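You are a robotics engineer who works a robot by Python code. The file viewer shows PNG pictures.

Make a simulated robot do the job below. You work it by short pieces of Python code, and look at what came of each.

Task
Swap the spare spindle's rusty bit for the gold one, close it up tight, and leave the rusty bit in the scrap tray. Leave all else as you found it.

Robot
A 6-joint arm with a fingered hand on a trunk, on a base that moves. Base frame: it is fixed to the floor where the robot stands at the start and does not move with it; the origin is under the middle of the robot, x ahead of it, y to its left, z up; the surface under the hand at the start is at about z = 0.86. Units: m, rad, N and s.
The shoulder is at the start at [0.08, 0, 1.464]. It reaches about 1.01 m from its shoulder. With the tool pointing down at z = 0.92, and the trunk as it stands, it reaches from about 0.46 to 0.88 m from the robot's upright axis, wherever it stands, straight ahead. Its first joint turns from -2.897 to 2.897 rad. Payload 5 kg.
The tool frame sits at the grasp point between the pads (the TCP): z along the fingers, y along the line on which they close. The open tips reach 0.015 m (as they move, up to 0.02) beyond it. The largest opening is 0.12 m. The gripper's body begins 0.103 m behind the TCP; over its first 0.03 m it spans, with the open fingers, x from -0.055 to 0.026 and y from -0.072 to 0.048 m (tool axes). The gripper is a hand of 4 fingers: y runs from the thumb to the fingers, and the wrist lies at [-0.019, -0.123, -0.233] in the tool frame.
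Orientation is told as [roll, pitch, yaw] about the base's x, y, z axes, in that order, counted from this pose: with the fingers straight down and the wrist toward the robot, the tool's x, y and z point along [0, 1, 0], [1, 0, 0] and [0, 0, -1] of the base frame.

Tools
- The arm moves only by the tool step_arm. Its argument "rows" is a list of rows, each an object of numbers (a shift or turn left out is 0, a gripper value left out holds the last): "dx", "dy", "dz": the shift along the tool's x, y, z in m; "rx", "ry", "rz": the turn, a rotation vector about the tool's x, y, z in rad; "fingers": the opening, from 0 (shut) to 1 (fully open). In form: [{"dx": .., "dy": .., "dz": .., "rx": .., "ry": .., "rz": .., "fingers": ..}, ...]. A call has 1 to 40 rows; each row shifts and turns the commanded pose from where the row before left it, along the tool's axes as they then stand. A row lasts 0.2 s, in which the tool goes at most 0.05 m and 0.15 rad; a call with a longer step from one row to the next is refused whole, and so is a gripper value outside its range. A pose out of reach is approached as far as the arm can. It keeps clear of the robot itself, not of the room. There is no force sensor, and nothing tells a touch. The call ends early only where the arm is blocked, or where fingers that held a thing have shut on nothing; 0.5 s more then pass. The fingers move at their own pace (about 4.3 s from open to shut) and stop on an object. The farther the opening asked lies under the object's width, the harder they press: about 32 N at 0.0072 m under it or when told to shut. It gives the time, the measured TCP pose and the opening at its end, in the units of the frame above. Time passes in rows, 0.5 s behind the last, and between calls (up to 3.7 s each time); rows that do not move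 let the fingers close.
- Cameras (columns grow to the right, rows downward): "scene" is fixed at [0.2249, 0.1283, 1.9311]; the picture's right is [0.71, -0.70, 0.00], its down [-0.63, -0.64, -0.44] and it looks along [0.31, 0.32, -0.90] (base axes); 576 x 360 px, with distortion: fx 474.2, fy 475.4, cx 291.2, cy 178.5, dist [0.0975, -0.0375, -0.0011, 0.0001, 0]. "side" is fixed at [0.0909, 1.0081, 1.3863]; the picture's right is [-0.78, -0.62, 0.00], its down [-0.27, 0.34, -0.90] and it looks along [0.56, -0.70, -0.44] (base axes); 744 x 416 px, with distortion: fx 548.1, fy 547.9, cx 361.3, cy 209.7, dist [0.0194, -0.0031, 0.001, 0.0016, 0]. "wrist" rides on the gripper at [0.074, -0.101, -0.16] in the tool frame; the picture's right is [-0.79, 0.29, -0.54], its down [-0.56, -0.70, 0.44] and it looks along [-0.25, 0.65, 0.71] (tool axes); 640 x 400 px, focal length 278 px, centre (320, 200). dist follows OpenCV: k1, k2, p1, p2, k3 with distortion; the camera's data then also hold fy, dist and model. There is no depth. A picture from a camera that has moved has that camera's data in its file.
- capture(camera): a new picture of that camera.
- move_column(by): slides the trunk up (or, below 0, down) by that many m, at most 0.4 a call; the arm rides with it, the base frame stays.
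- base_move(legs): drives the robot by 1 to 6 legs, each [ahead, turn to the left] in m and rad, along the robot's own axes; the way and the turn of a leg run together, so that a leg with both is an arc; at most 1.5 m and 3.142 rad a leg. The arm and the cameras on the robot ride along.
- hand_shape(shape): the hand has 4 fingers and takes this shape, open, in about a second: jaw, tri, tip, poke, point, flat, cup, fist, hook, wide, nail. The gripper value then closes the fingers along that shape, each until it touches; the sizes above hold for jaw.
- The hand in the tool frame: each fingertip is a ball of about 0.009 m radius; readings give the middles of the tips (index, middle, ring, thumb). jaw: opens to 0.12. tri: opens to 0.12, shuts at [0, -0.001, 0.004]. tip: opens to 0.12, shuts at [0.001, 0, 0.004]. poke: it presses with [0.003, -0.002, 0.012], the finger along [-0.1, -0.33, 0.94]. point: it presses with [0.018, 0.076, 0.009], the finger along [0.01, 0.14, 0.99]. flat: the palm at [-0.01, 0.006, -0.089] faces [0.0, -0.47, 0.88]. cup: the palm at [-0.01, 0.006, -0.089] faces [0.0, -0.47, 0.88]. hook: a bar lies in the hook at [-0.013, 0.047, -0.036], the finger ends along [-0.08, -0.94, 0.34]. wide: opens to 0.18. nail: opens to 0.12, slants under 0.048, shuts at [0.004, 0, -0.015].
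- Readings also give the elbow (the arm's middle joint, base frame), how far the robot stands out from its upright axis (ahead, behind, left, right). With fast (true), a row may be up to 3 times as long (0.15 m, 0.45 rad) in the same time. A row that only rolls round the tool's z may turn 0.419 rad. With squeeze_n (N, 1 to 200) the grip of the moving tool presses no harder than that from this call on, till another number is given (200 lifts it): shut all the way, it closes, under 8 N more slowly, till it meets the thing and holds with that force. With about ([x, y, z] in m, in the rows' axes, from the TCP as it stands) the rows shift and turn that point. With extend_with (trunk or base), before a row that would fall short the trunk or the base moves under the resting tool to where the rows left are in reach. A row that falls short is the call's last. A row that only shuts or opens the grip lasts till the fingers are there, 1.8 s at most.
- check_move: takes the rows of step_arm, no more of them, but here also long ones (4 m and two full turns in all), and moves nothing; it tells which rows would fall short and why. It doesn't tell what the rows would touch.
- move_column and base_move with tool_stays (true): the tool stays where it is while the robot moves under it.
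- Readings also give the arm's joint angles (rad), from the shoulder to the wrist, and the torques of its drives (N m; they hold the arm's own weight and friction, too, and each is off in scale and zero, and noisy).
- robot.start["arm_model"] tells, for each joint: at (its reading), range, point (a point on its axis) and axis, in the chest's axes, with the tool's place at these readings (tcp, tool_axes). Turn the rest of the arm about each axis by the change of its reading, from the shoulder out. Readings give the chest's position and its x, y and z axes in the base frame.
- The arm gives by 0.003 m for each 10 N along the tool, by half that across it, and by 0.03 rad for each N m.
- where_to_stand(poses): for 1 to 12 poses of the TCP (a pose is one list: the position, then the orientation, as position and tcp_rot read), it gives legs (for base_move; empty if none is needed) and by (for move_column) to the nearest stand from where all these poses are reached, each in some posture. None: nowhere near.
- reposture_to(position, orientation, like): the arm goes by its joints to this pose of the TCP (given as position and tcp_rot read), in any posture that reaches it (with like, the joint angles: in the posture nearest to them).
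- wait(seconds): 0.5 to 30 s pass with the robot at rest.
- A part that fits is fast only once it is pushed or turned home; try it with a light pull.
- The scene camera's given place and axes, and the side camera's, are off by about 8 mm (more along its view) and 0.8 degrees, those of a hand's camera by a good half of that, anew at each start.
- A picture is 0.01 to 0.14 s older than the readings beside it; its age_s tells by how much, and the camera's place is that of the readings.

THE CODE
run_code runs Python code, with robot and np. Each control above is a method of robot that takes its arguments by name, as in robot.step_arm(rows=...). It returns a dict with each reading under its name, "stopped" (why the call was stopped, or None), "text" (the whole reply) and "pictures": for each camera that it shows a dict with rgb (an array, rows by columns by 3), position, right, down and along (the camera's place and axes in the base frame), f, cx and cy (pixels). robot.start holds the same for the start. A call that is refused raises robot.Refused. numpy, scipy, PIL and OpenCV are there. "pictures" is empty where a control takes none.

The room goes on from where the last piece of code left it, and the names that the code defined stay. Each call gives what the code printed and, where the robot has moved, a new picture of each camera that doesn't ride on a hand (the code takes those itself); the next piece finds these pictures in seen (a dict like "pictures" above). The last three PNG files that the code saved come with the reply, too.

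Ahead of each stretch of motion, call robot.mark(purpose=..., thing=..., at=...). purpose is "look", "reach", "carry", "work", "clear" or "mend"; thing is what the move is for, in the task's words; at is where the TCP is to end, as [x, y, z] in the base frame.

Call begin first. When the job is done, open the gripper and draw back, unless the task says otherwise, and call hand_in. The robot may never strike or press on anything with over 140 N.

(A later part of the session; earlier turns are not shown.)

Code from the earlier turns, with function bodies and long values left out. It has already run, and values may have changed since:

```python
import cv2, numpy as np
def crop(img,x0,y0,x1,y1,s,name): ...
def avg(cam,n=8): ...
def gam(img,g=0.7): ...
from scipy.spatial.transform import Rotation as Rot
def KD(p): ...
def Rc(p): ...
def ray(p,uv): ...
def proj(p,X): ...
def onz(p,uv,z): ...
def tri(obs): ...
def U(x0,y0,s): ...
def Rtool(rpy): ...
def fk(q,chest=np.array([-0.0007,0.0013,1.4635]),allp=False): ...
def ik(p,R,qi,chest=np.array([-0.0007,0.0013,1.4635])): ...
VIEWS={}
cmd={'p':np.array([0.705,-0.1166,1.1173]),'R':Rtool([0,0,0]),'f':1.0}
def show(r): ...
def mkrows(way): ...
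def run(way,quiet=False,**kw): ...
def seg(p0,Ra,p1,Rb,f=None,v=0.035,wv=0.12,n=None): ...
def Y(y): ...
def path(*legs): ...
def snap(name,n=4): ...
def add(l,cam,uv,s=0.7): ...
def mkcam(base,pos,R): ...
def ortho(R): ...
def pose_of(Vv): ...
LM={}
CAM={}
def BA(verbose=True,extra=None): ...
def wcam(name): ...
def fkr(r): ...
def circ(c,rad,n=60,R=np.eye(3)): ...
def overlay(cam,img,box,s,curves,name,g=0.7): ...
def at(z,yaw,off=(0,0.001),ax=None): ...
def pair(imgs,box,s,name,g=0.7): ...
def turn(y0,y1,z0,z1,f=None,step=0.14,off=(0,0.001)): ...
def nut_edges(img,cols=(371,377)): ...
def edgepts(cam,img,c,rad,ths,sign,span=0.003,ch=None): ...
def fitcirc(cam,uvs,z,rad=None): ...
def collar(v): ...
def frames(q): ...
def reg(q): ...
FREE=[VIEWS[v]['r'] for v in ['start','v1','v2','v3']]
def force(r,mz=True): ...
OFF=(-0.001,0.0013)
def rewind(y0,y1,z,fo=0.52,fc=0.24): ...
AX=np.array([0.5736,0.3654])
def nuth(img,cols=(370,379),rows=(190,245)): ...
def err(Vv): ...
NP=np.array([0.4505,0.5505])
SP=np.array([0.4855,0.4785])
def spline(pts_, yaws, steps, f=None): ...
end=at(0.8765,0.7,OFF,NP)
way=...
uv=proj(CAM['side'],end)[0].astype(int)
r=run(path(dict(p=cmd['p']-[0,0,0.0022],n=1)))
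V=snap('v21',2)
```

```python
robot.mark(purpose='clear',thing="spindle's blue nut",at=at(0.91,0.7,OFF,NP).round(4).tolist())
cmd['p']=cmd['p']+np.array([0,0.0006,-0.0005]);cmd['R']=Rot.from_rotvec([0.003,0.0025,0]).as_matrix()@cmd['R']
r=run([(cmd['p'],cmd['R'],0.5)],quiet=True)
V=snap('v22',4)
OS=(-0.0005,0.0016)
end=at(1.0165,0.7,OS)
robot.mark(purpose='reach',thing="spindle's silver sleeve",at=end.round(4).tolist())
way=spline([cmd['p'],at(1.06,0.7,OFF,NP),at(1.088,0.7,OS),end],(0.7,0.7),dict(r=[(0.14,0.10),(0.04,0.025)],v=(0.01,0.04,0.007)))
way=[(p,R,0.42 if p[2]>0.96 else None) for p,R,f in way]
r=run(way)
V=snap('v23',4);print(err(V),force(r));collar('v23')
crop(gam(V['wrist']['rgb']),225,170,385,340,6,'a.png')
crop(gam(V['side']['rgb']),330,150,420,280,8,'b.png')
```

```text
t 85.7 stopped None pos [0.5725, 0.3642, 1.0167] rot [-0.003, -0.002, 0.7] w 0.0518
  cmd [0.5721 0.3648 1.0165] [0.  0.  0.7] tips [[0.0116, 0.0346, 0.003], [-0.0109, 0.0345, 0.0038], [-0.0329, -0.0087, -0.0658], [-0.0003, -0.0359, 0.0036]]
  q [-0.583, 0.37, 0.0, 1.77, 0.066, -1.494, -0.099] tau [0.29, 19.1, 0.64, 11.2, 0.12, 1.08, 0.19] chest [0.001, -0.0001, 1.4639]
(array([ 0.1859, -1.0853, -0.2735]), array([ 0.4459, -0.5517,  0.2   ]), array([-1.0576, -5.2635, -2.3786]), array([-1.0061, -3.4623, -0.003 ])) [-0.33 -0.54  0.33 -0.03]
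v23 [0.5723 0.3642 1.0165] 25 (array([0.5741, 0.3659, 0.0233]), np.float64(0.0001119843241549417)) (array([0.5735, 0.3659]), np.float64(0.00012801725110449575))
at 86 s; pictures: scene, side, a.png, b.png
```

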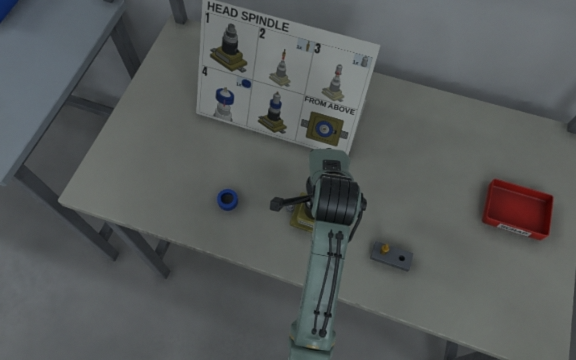

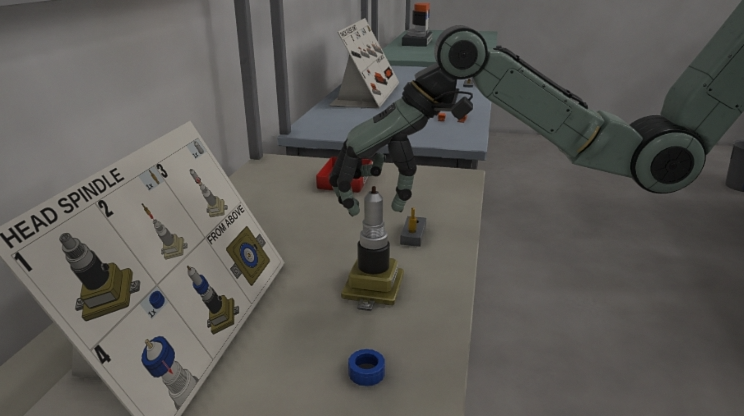

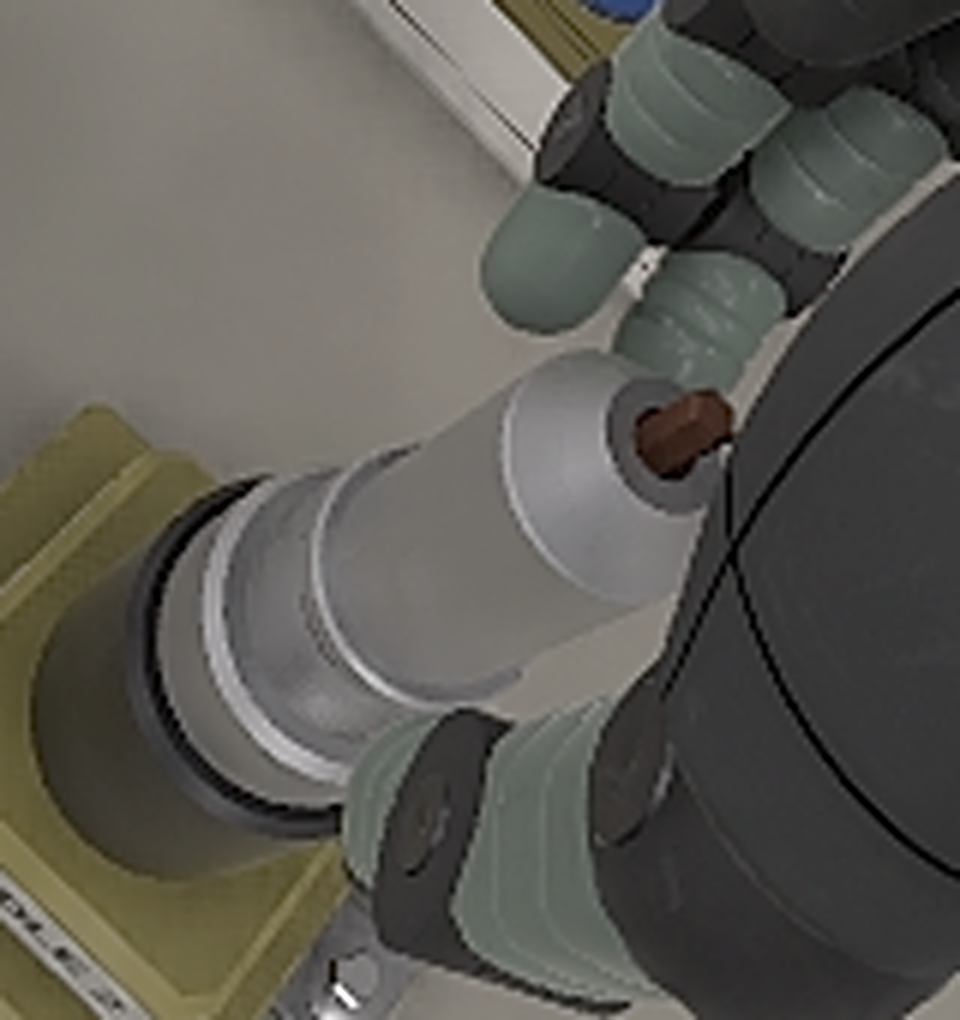

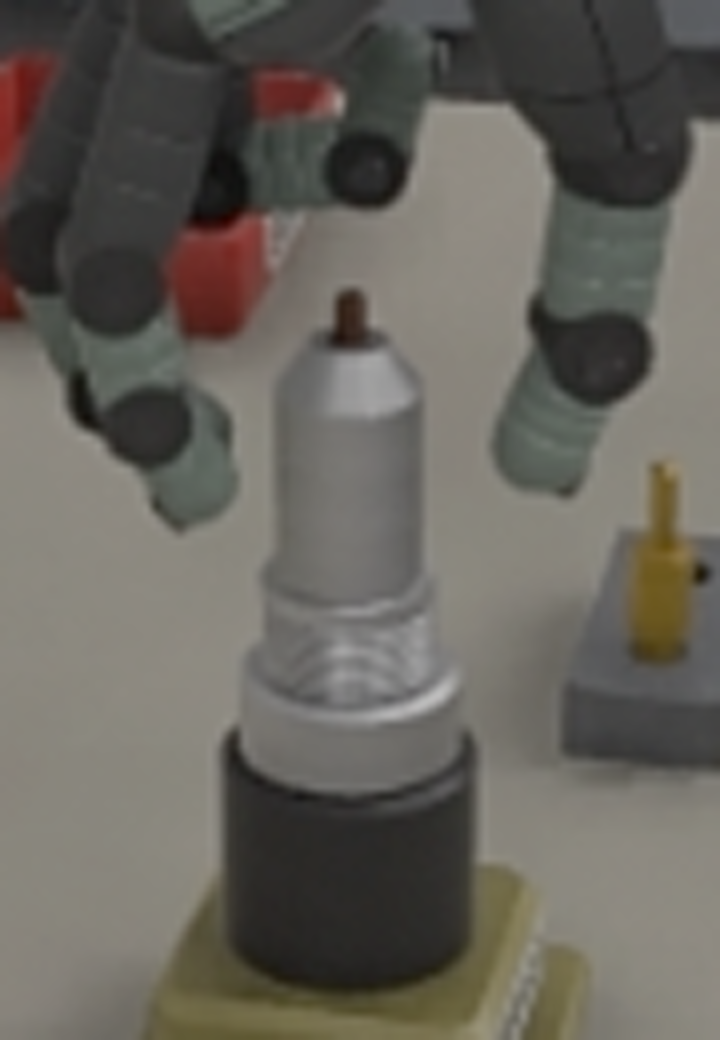

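```python
FREE.append(V['r'])
cmd['p']=cmd['p']+np.array([0.0001,-0.0005,0]);cmd['R']=Rot.from_rotvec([-0.0005,-0.003,0]).as_matrix()@cmd['R']
pp=at(1.0165,0.7,OS)
r=run([(pp,Y(0.7),0.36),(pp,Y(0.7),0.08)],squeeze_n=16)
V1=snap('v24',4);print(err(V1),force(r));collar('v24')
robot.mark(purpose='carry',thing="spindle's silver sleeve",at=at(1.09,0.7,OS).round(4).tolist())
r=run(path(dict(p=at(1.0205,0.7,OS),n=2),dict(p=at(1.0285,0.7,OS),n=2)))
V=snap('v25',4);print(err(V),force(r));collar('v25')
pair([V1['wrist']['rgb'],V['wrist']['rgb']],(225,170,375,340),5,'a.png')
pair([V1['side']['rgb'],V['side']['rgb']],(330,150,420,280),7,'b.png')
```

```text
t 87.3 stopped None pos [0.57, 0.3643, 1.0152] rot [-0.003, -0.003, 0.697] w 0.0226
  cmd [0.5721 0.3648 1.0165] [0.  0.  0.7] tips [[0.0124, 0.0184, 0.0051], [-0.0115, 0.0201, 0.005], [-0.0328, -0.0071, -0.0723], [0.0015, -0.0212, 0.0031]]
  q [-0.585, 0.37, 0.0, 1.768, 0.066, -1.492, -0.098] tau [0.19, 19.85, 0.72, 10.99, 0.1, 0.96, 0.15] chest [0.001, 0.0002, 1.4639]
(array([-0.3064,  0.111 , -0.8749]), array([-2.0541, -0.4517, -1.3   ]), array([-0.5333, -4.8344, -1.2876]), array([-0.3682, -4.2266, -3.0045])) [-0.49 -0.7   0.74  0.03]
v24 [0.5713 0.3646 1.0158] 25 (array([0.5721, 0.365 , 0.023 ]), np.float64(0.00012712538784369419)) (array([0.5719, 0.365 ]), np.float64(0.00013126693708154889))
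t 88.5 stopped None pos [0.5718, 0.3646, 1.0287] rot [-0.003, -0.003, 0.697] w 0.0228
  cmd [0.5721 0.3648 1.0285] [0.  0.  0.7] tips [[0.011, 0.0196, 0.0043], [-0.0115, 0.0201, 0.005], [-0.0328, -0.0052, -0.0778], [0.0015, -0.0212, 0.0031]]
  q [-0.585, 0.386, 0.0, 1.787, 0.066, -1.525, -0.096] tau [-0.04, 20.28, 0.28, 10.7, 0.07, 0.97, 0.2] chest [0.001, 0.0001, 1.4638]
(array([0.3723, 0.5942, 1.0071]), array([-0.2541, -0.1517,  0.2   ]), array([ 0.539 , -6.4519, -1.0659]), array([-0.3682, -4.2266, -3.0045])) [-0.46 -0.34  0.66 -0.02]
v25 [0.5721 0.3649 1.0289] 25 (array([0.5731, 0.365 , 0.0233]), np.float64(0.00012074863144786473)) (array([0.5725, 0.3651]), np.float64(0.00013702422240238963))
at 88 s; pictures: scene, side, a.png, b.png
```

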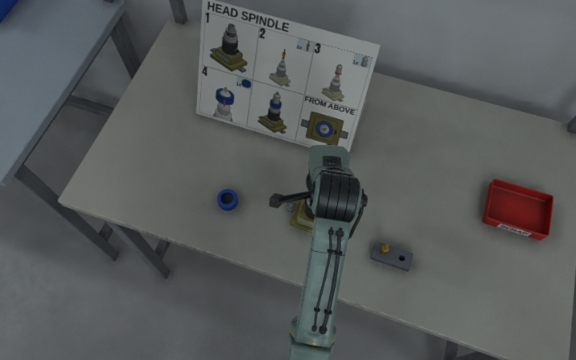

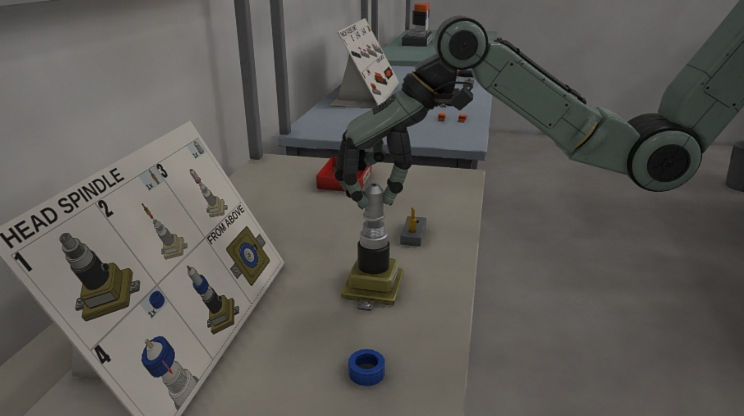

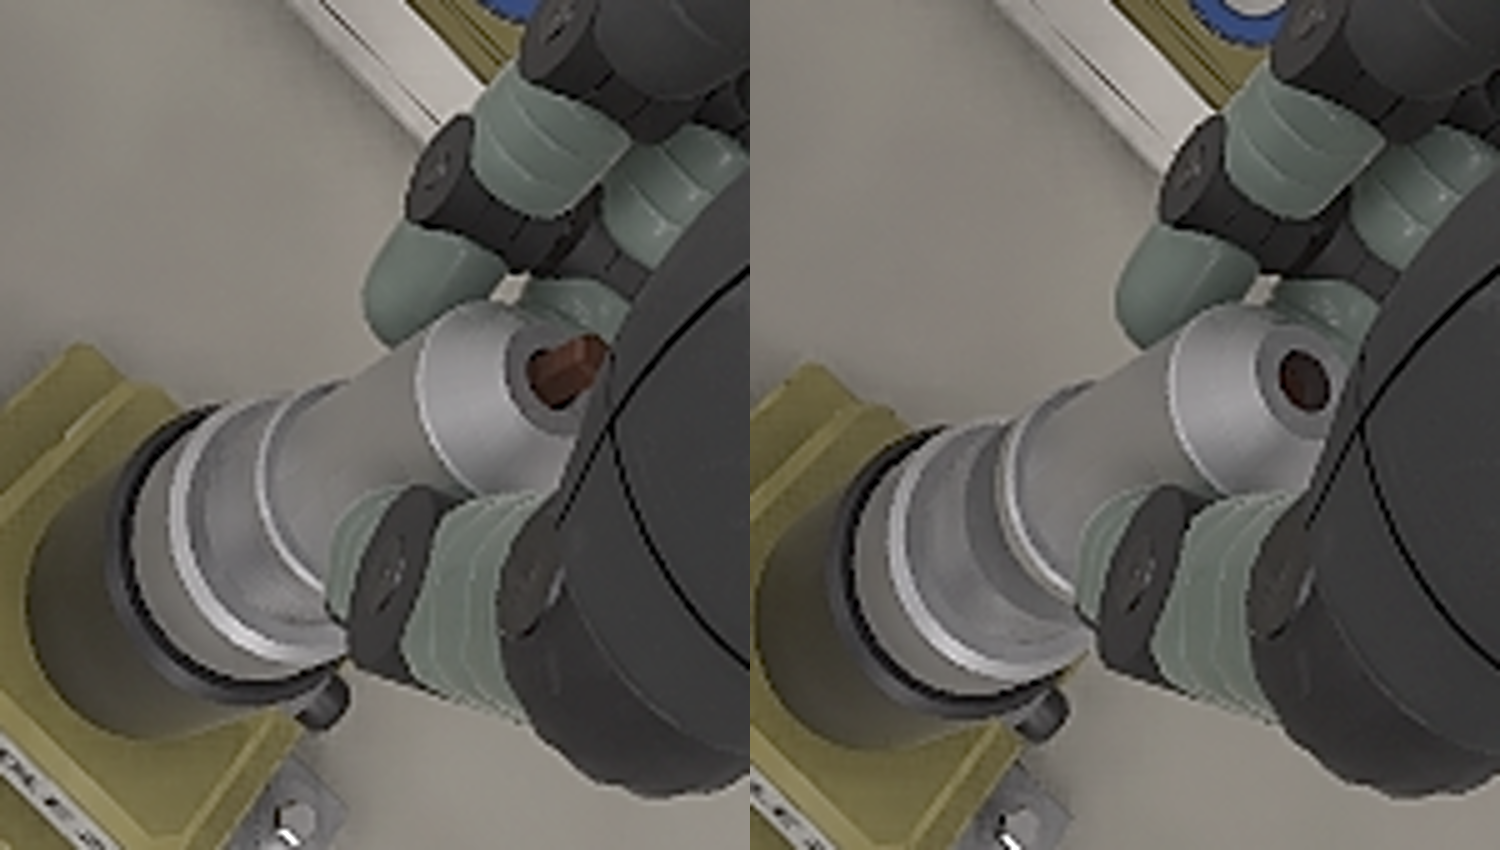

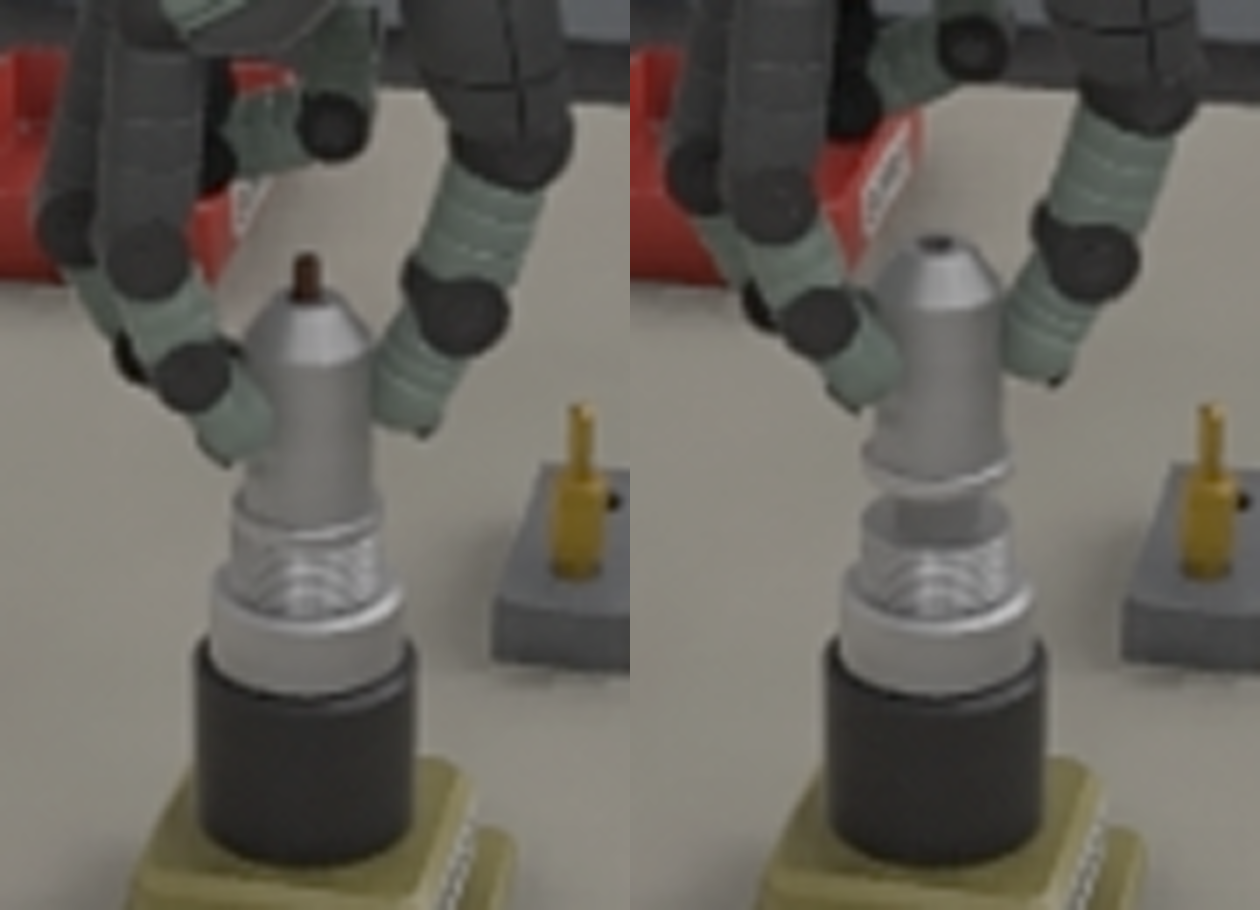

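```python
def zax(cam,uv,ax=None):
    ax=AX if ax is None else ax
    o,d=ray(cam,uv);s=((ax-o[:2])@d[:2])/(d[:2]@d[:2]);return o+s*d
G=U(330,150,7)
print('thread top',zax(CAM['side'],G(937-630,523)),'flange',zax(CAM['side'],G(939-630,470)))
r=run(path(dict(p=at(1.088,0.7,OS),v=0.01)))
V1=snap('v26',4);print(err(V1),force(r));collar('v26')
im=V1['side']['rgb'][190:205,371:377].astype(float).mean((0,1));print('bit colour',im)
if im[0]>1.3*im[2]:
    end=at(0.8955,0.7,OS,SP)
    robot.mark(purpose='carry',thing="spindle's silver sleeve",at=end.round(4).tolist())
    way=spline([cmd['p'],at(1.095,0.7,OS,SP),end],(0.7,0.7),dict(r=[(0.10,0.12)],v=(0.012,0.035,0.004)))
    r=run(way)
V=snap('v27',4);print(err(V),force(r))
pair([V1['wrist']['rgb'],V['wrist']['rgb']],(215,180,365,340),5,'a.png')
crop(gam(V1['side']['rgb']),330,125,420,265,8,'b.png')
uv=proj(CAM['side'],cmd['p'])[0].astype(int)
crop(gam(V['side']['rgb']),uv[0]-60,uv[1]-50,uv[0]+60,min(416,uv[1]+60),8,'c.png')
```

```text
thread top [0.574  0.3657 0.9791] flange [0.5737 0.3654 0.9929]
t 90.1 stopped None pos [0.5725, 0.3653, 1.0881] rot [-0.004, 0.005, 0.699] w 0.0225
  cmd [0.5721 0.3648 1.088 ] [0.  0.  0.7] tips [[0.0111, 0.0182, 0.0049], [-0.0115, 0.0201, 0.005], [-0.0329, -0.0047, -0.0775], [-0.0001, -0.0211, 0.0031]]
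  q [-0.586, 0.466, 0.0, 1.855, 0.065, -1.682, -0.086] tau [-0.02, 20.8, 0.38, 10.65, 0.14, 1.07, 0.16] chest [0.0011, 0.0001, 1.4638]
(array([-0.4409,  0.3654, -0.5949]), array([0.4459, 0.5483, 0.1   ]), array([-5.6361,  0.6306, -0.6408]), array([-6.2798,  1.2505, -0.99  ])) [-0.74 -0.55  1.53  0.03]
v26 [0.5721 0.3651 1.0878] 23 (array([0.5725, 0.3652, 0.0231]), np.float64(0.00011897677358121126)) (array([0.5721, 0.3652]), np.float64(0.0001251536095356376))
bit colour [51.3889 37.1667 29.9667]
t 93.6 stopped None pos [0.4852, 0.4782, 0.8967] rot [0.001, 0.002, 0.697] w 0.0227
  cmd [0.484  0.4779 0.8955] [0.  0.  0.7] tips [[0.0112, 0.0178, 0.0047], [-0.0111, 0.02, 0.0037], [-0.0329, -0.0047, -0.0775], [-0.0001, -0.0211, 0.0031]]
  q [-0.871, 0.312, 0.0, 1.491, -0.112, -1.168, 0.183] tau [0.04, 19.28, 0.46, 11.74, -0.34, 1.02, 0.23] chest [0.0009, 0.0001, 1.4639]
(array([ 0.2389, -0.3628,  0.1848]), array([1.2459, 0.3483, 1.2   ]), array([-0.3608,  1.3724, -1.718 ]), array([-0.5203,  2.1747, -3.001 ])) [-0.06 -0.25 -0.04 -0.07]
at 94 s; pictures: scene, side, a.png, b.png, c.png
```

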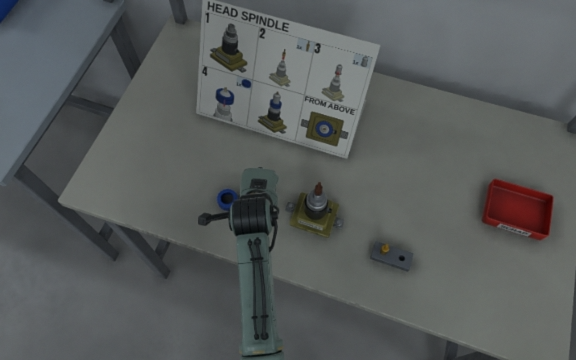

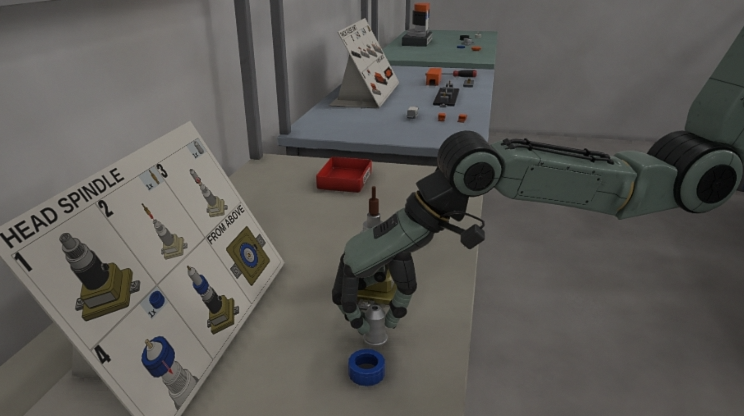

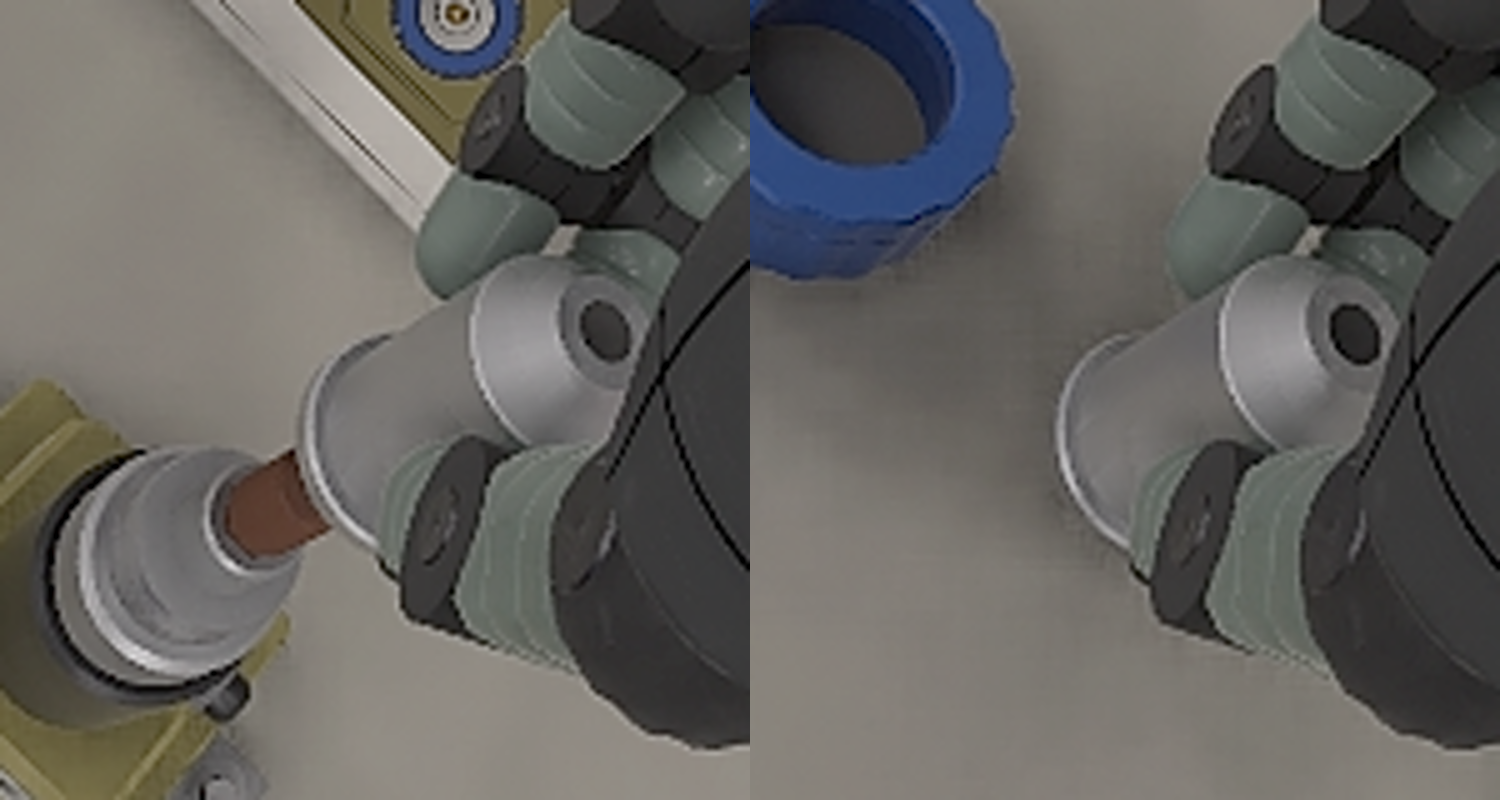

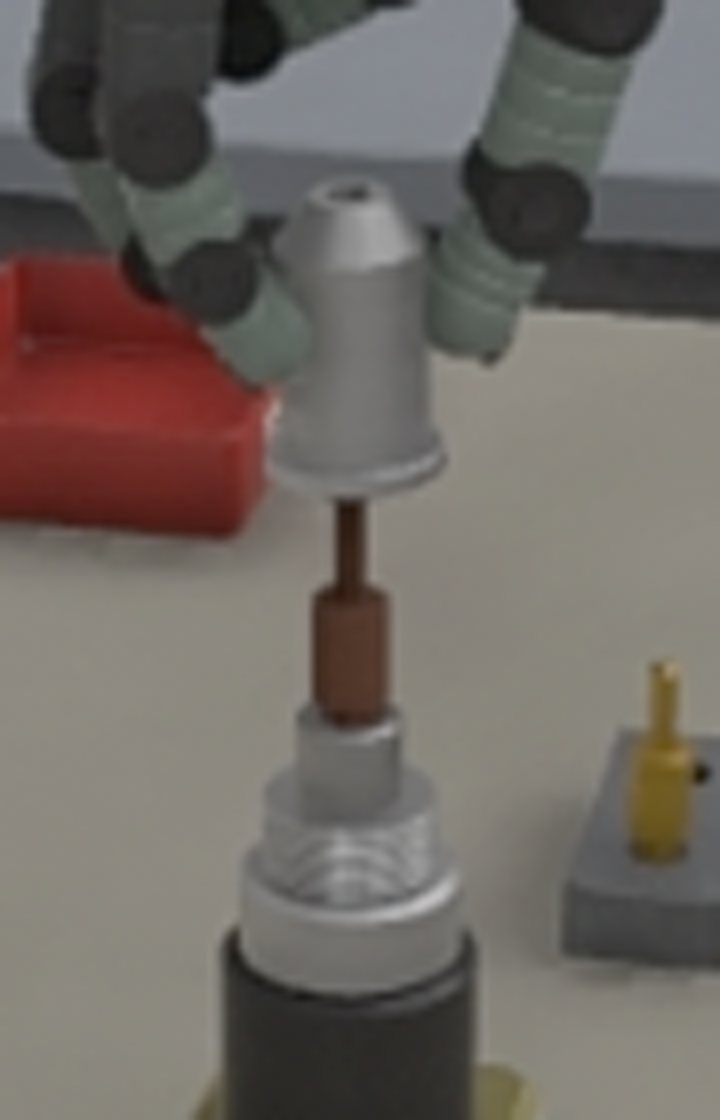

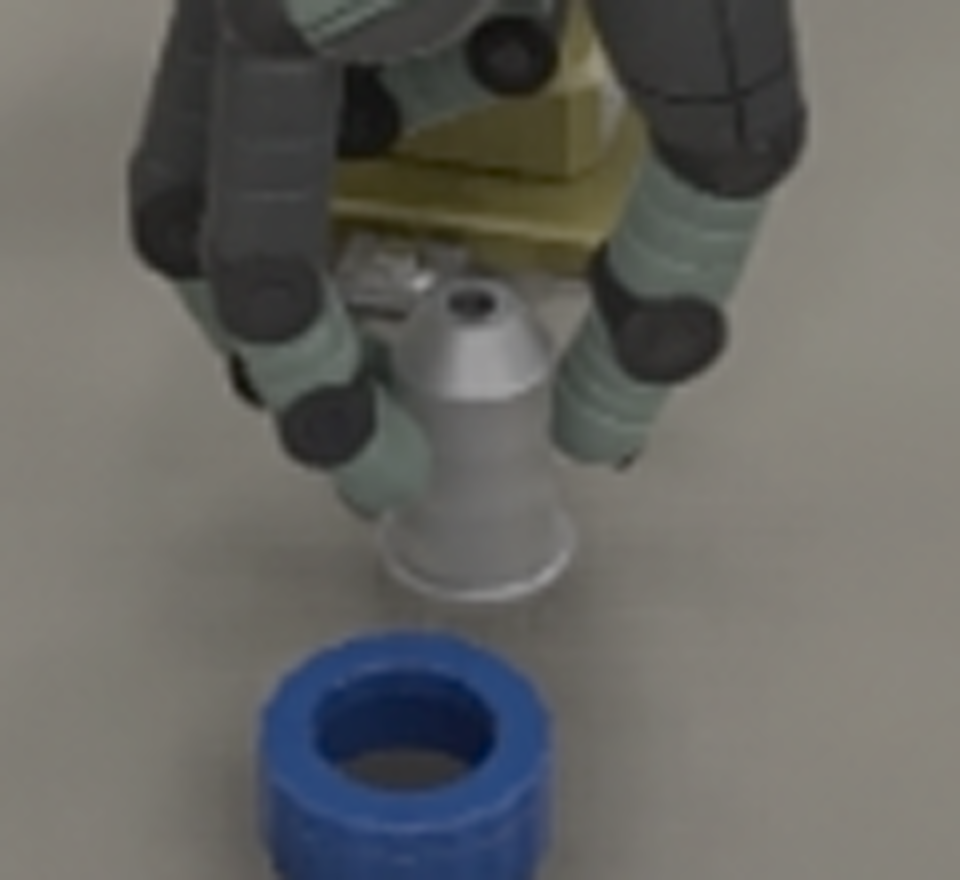

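```python
r=run(path(dict(p=cmd['p']-[0,0,0.0015],n=1)))
V1=snap('v28',4);print(err(V1),force(r))
pair([V['wrist']['rgb'],V1['wrist']['rgb']],(255,200,365,320),7,'a.png')
pair([V['side']['rgb'],V1['side']['rgb']],(340,290,410,360),11,'b.png')
```

```text
t 94.0 stopped None pos [0.4852, 0.4784, 0.8964] rot [0.001, 0.001, 0.697] w 0.0227
  cmd [0.484  0.4779 0.894 ] [0.  0.  0.7] tips [[0.0112, 0.0178, 0.0047], [-0.0111, 0.02, 0.0037], [-0.0329, -0.0047, -0.0775], [-0.0001, -0.0211, 0.0031]]
  q [-0.871, 0.312, 0.0, 1.489, -0.112, -1.164, 0.185] tau [-0.1, 18.38, 0.24, 11.05, -0.35, 0.88, 0.19] chest [0.0008, -0.0, 1.4639]
(array([0.5343, 0.1552, 1.2745]), array([1.2459, 0.5483, 2.4   ]), array([ 2.0061,  0.7989, -2.8791]), array([ 0.1227,  1.4089, -3.0005])) [ 0.02 -0.06 -1.64 -0.03]
at 94 s; pictures: scene, side, a.png, b.png
```

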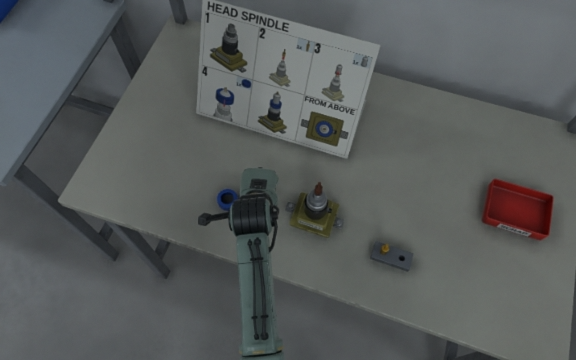

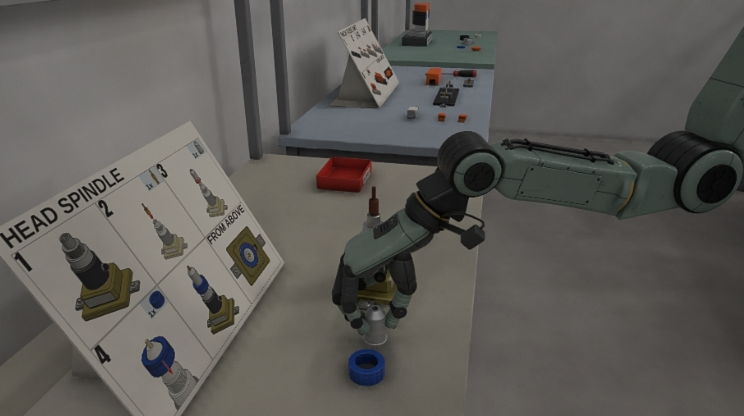

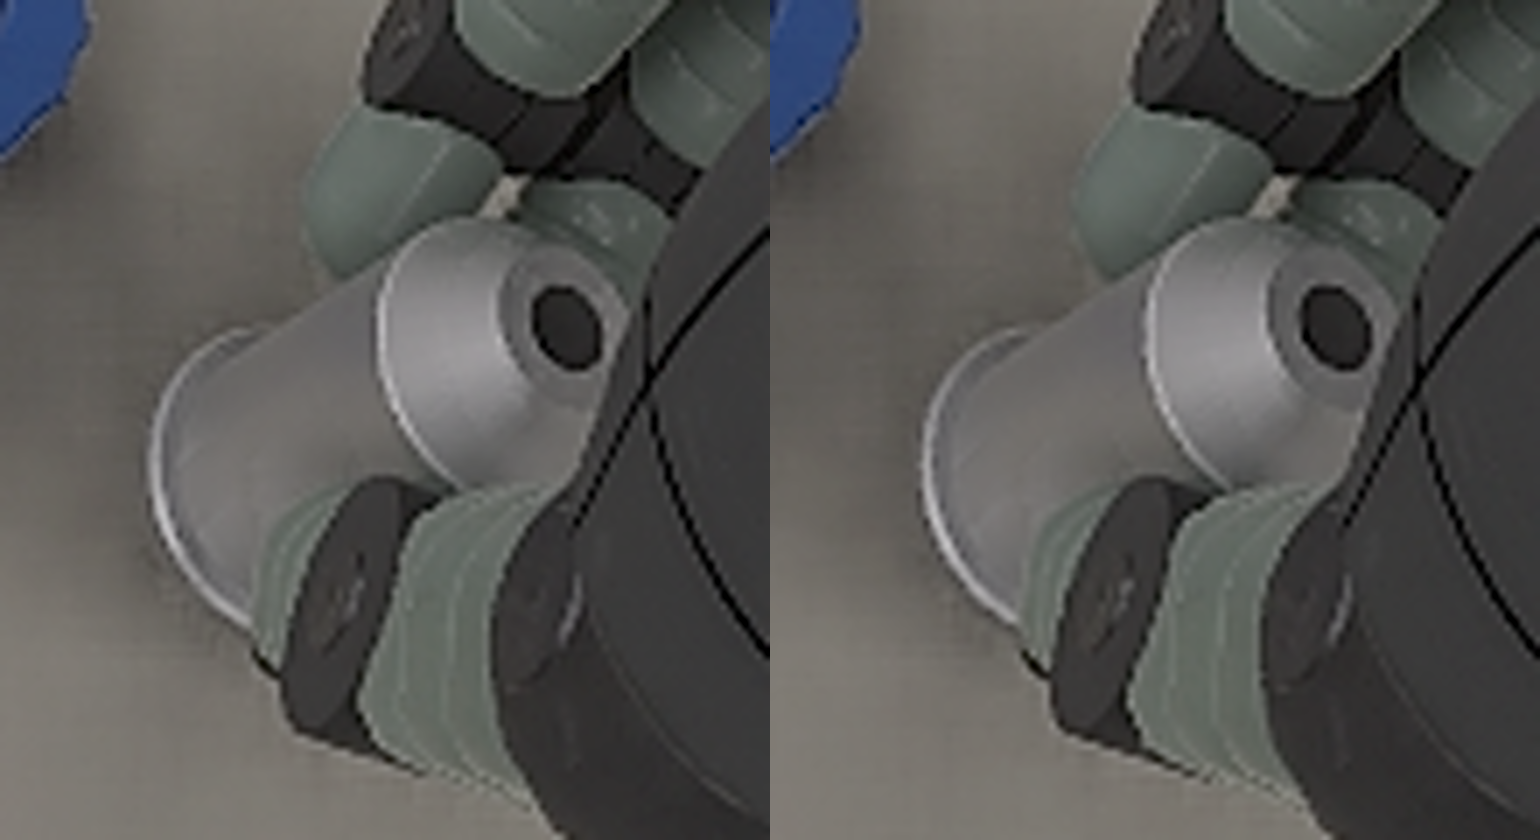

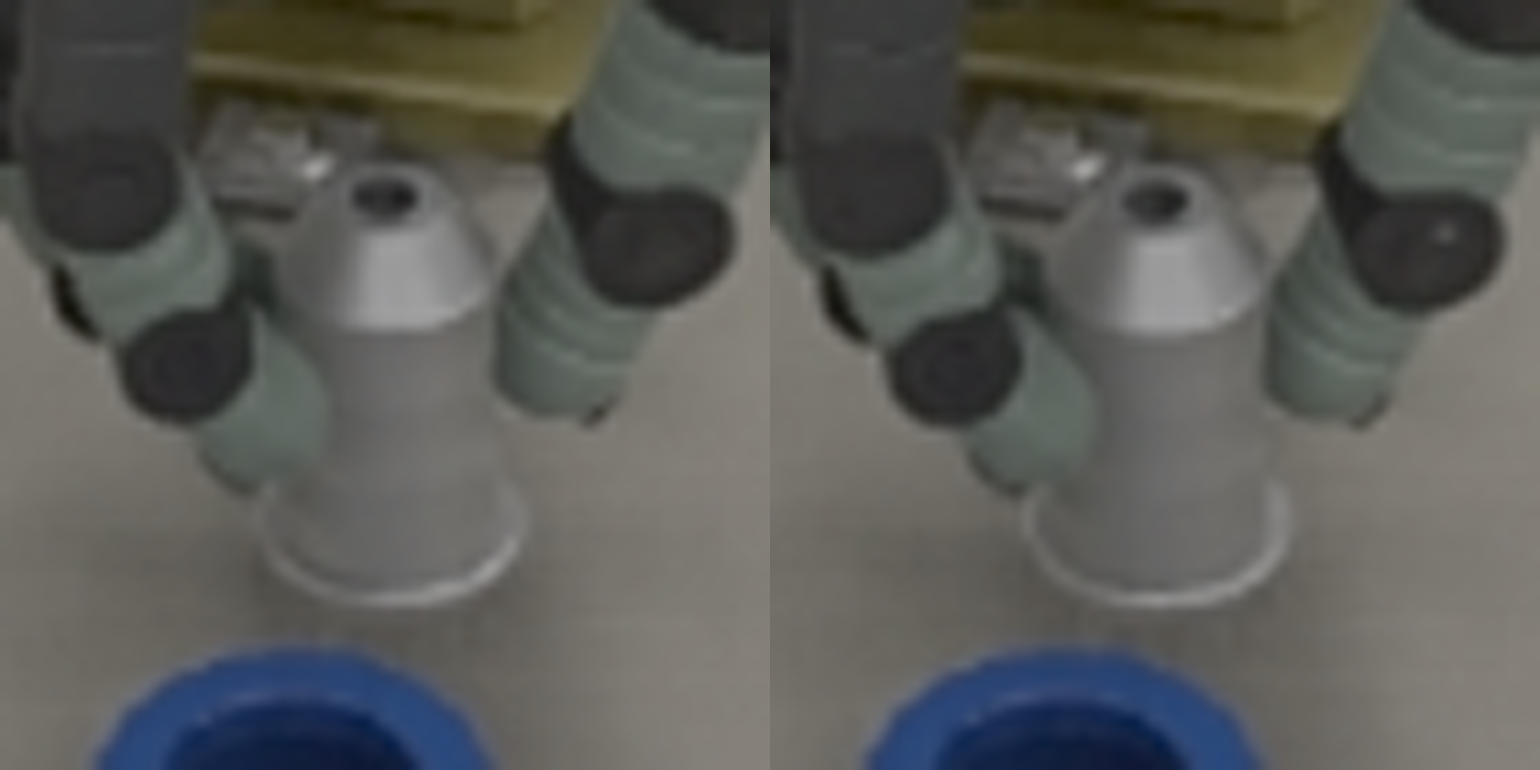

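```python
G=U(330,125,8)
print('nose top',zax(CAM['side'],G(350,715)),'body top',zax(CAM['side'],G(350,597)))
GP=LM['gtip'][:2].copy()
print('gold body top',zax(CAM['side'],G(662,748),GP),'gold base',zax(CAM['side'],G(658,846),GP))
robot.mark(purpose='clear',thing="spindle's silver sleeve",at=at(0.95,0.7,OS,SP).round(4).tolist())
r=run([(cmd['p'],cmd['R'],0.37)],quiet=True)
V=snap('v29',4);print(err(V),force(r))
e=err(V);cmd['p']=cmd['p']+(e[0]+e[1])/2000*0.8
OB=(-0.0003,0.002)
end=at(1.017,0.7,OB)
robot.mark(purpose='reach',thing="rusty bit",at=end.round(4).tolist())
way=spline([cmd['p'],np.r_[cmd['p'][:2],1.075],at(1.088,0.7,OB),end],(0.7,0.7),dict(r=[(0.11,0.08),(0.04,0.025)],v=(0.01,0.04,0.007)))
way=[(p,R,0.28 if p[2]>0.98 else None) for p,R,f in way]
r=run(way)
V=snap('v30',4);print(err(V),force(r));collar('v30')
crop(gam(V['wrist']['rgb']),225,170,385,340,6,'a.png')
crop(gam(V['side']['rgb']),330,150,420,280,8,'b.png')
```

```text
nose top [0.5742 0.3658 0.998 ] body top [0.5742 0.3659 1.0242]
gold body top [0.6126 0.1881 0.9088] gold base [0.6127 0.1881 0.8817]
(array([ 0.2851, -0.1408,  0.3461]), array([-1.2541,  0.2483,  1.4   ]), array([ 0.4744,  2.0849, -2.8812]), array([ 0.1227,  1.4089, -3.0005])) [ 0.35  0.29 -0.66  0.02]
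t 98.9 stopped None pos [0.5735, 0.3644, 1.0184] rot [0.001, 0.002, 0.697] w 0.0326
  cmd [0.5719 0.3643 1.017 ] [0.  0.  0.7] tips [[0.0113, 0.025, 0.0046], [-0.0123, 0.0258, 0.0046], [-0.0326, -0.0091, -0.0657], [0.0001, -0.0267, 0.0043]]
  q [-0.581, 0.377, 0.0, 1.766, 0.072, -1.501, -0.098] tau [-0.23, 19.84, 0.84, 10.98, 0.01, 1.14, 0.22] chest [0.0009, -0.0, 1.4638]
(array([1.1012, 0.2585, 1.1312]), array([1.6229, 0.059 , 1.4   ]), array([ 1.2097,  1.0849, -1.5308]), array([-0.5203,  2.1747, -3.001 ])) [ 0.1   0.21  0.13 -0.04]
v30 [0.5728 0.3644 1.0178] 25 (array([0.5734, 0.3652, 0.0232]), np.float64(0.00012645177014050952)) (array([0.5729, 0.3652]), np.float64(0.0001385372622977621))
at 99 s; pictures: scene, side, a.png, b.png
```

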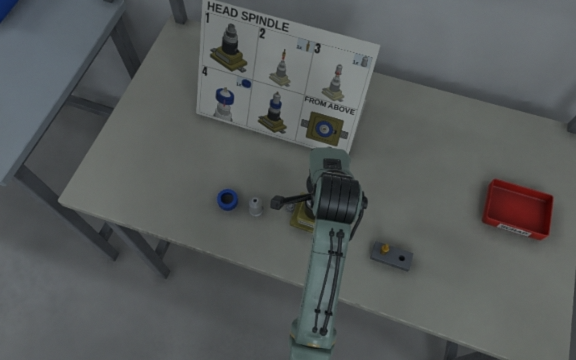

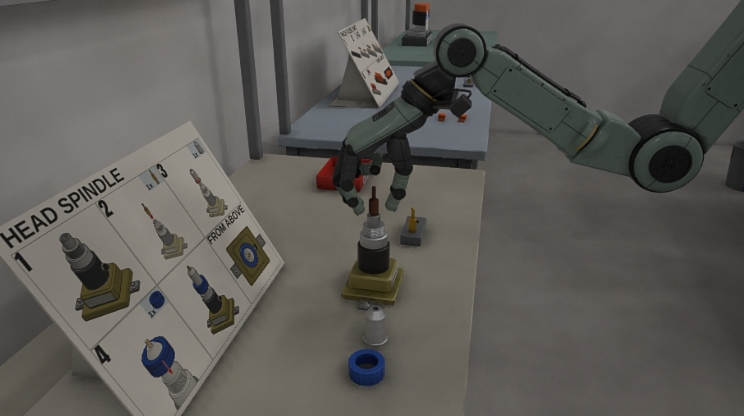

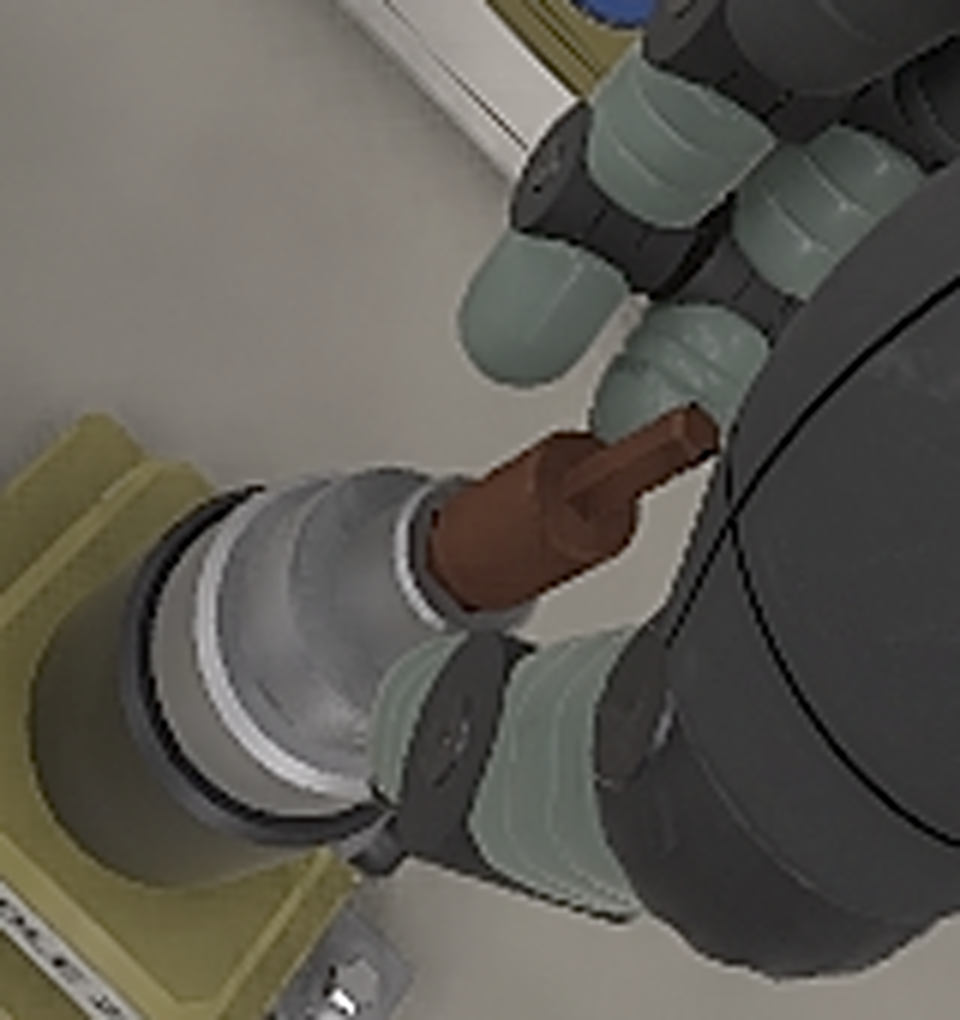

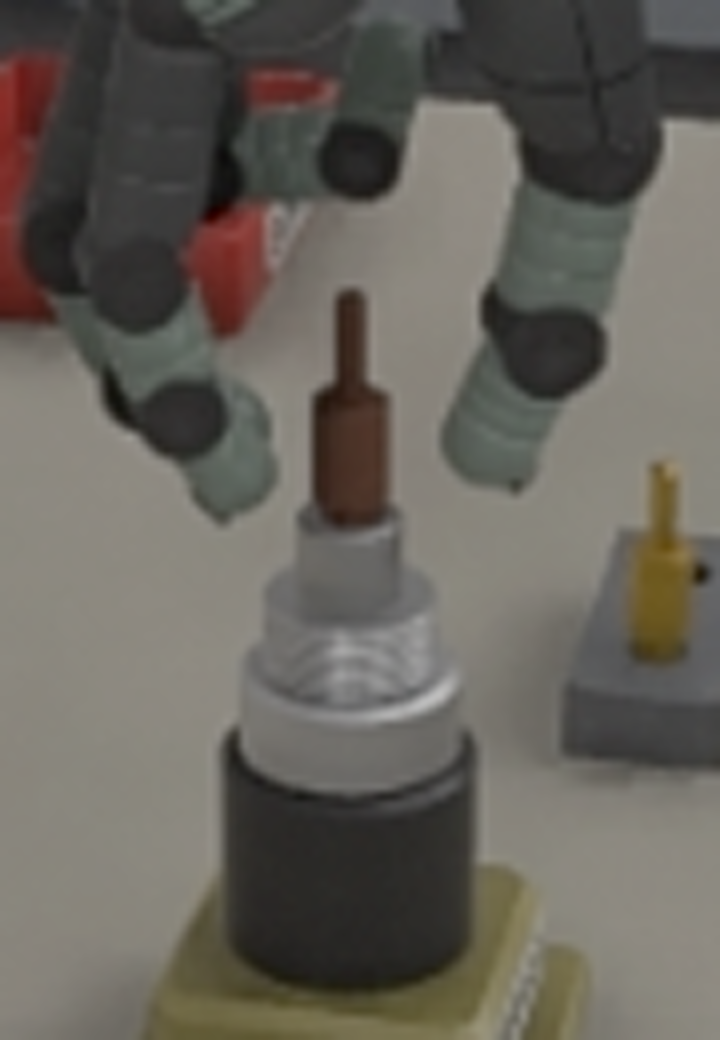

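```python
FREE.append(V['r'])
cmd['p']=cmd['p']+np.array([0.001,0.0002,0.001])
pp=at(1.017,0.7,OB)
r=run([(pp,Y(0.7),0.22),(pp,Y(0.7),0.0)],squeeze_n=12)
V1=snap('v31',4);print(err(V1),force(r));collar('v31')
robot.mark(purpose='carry',thing="rusty bit",at=at(1.06,0.7,OB).round(4).tolist())
r=run(path(dict(p=at(1.022,0.7,OB),n=2)))
V=snap('v32',4);print(err(V),force(r));collar('v32')
pair([V1['wrist']['rgb'],V['wrist']['rgb']],(245,190,365,320),7,'a.png')
pair([V1['side']['rgb'],V['side']['rgb']],(335,160,415,250),10,'b.png')
```

```text
t 101.2 stopped None pos [0.5717, 0.3636, 1.0173] rot [0.001, 0.001, 0.697] w 0.0083
  cmd [0.5719 0.3643 1.017 ] [0.  0.  0.7] tips [[0.0114, 0.0115, 0.0044], [-0.0116, 0.0123, 0.0051], [-0.0331, -0.0077, -0.0715], [0.0002, -0.0146, 0.0028]]
  q [-0.583, 0.372, 0.0, 1.77, 0.072, -1.499, -0.096] tau [-0.21, 19.13, 0.35, 10.95, 0.22, 0.98, 0.17] chest [0.001, 0.0001, 1.4638]
(array([-0.8605,  0.5405,  0.0453]), array([-0.1771, -0.741 ,  0.3   ]), array([ 2.7414,  1.0753, -1.2476]), array([ 0.1227,  1.4089, -3.0005])) [-0.66 -0.11  0.    0.03]
v31 [0.5715 0.3643 1.0171] 25 (array([0.5737, 0.3655, 0.0234]), np.float64(0.00010134748624016687)) (array([0.573 , 0.3656]), np.float64(0.00012574554580446805))
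t 102.1 stopped None pos [0.5713, 0.3641, 1.0206] rot [0.001, 0.001, 0.697] w 0.0088
  cmd [0.5719 0.3643 1.022 ] [0.  0.  0.7] tips [[0.0111, 0.0103, 0.0045], [-0.0126, 0.0127, 0.0034], [-0.0324, -0.0043, -0.0775], [-0.0001, -0.012, 0.0032]]
  q [-0.585, 0.377, 0.0, 1.777, 0.07, -1.51, -0.094] tau [-0.33, 20.46, 0.45, 10.71, 0.27, 1.07, 0.18] chest [0.0012, 0.0001, 1.4638]
(array([-1.1213,  1.2881, -0.2826]), array([-0.5771, -0.241 , -1.4   ]), array([ 2.4755, -0.1634, -1.2786]), array([ 0.1227,  1.4089, -3.0005])) [-0.26  0.38  0.54  0.05]
v32 [0.5713 0.3647 1.0214] 25 (array([0.5735, 0.3654, 0.0231]), np.float64(0.0001450423026997532)) (array([0.5731, 0.3654]), np.float64(0.00015283323614082836))
at 102 s; pictures: scene, side, a.png, b.png
```

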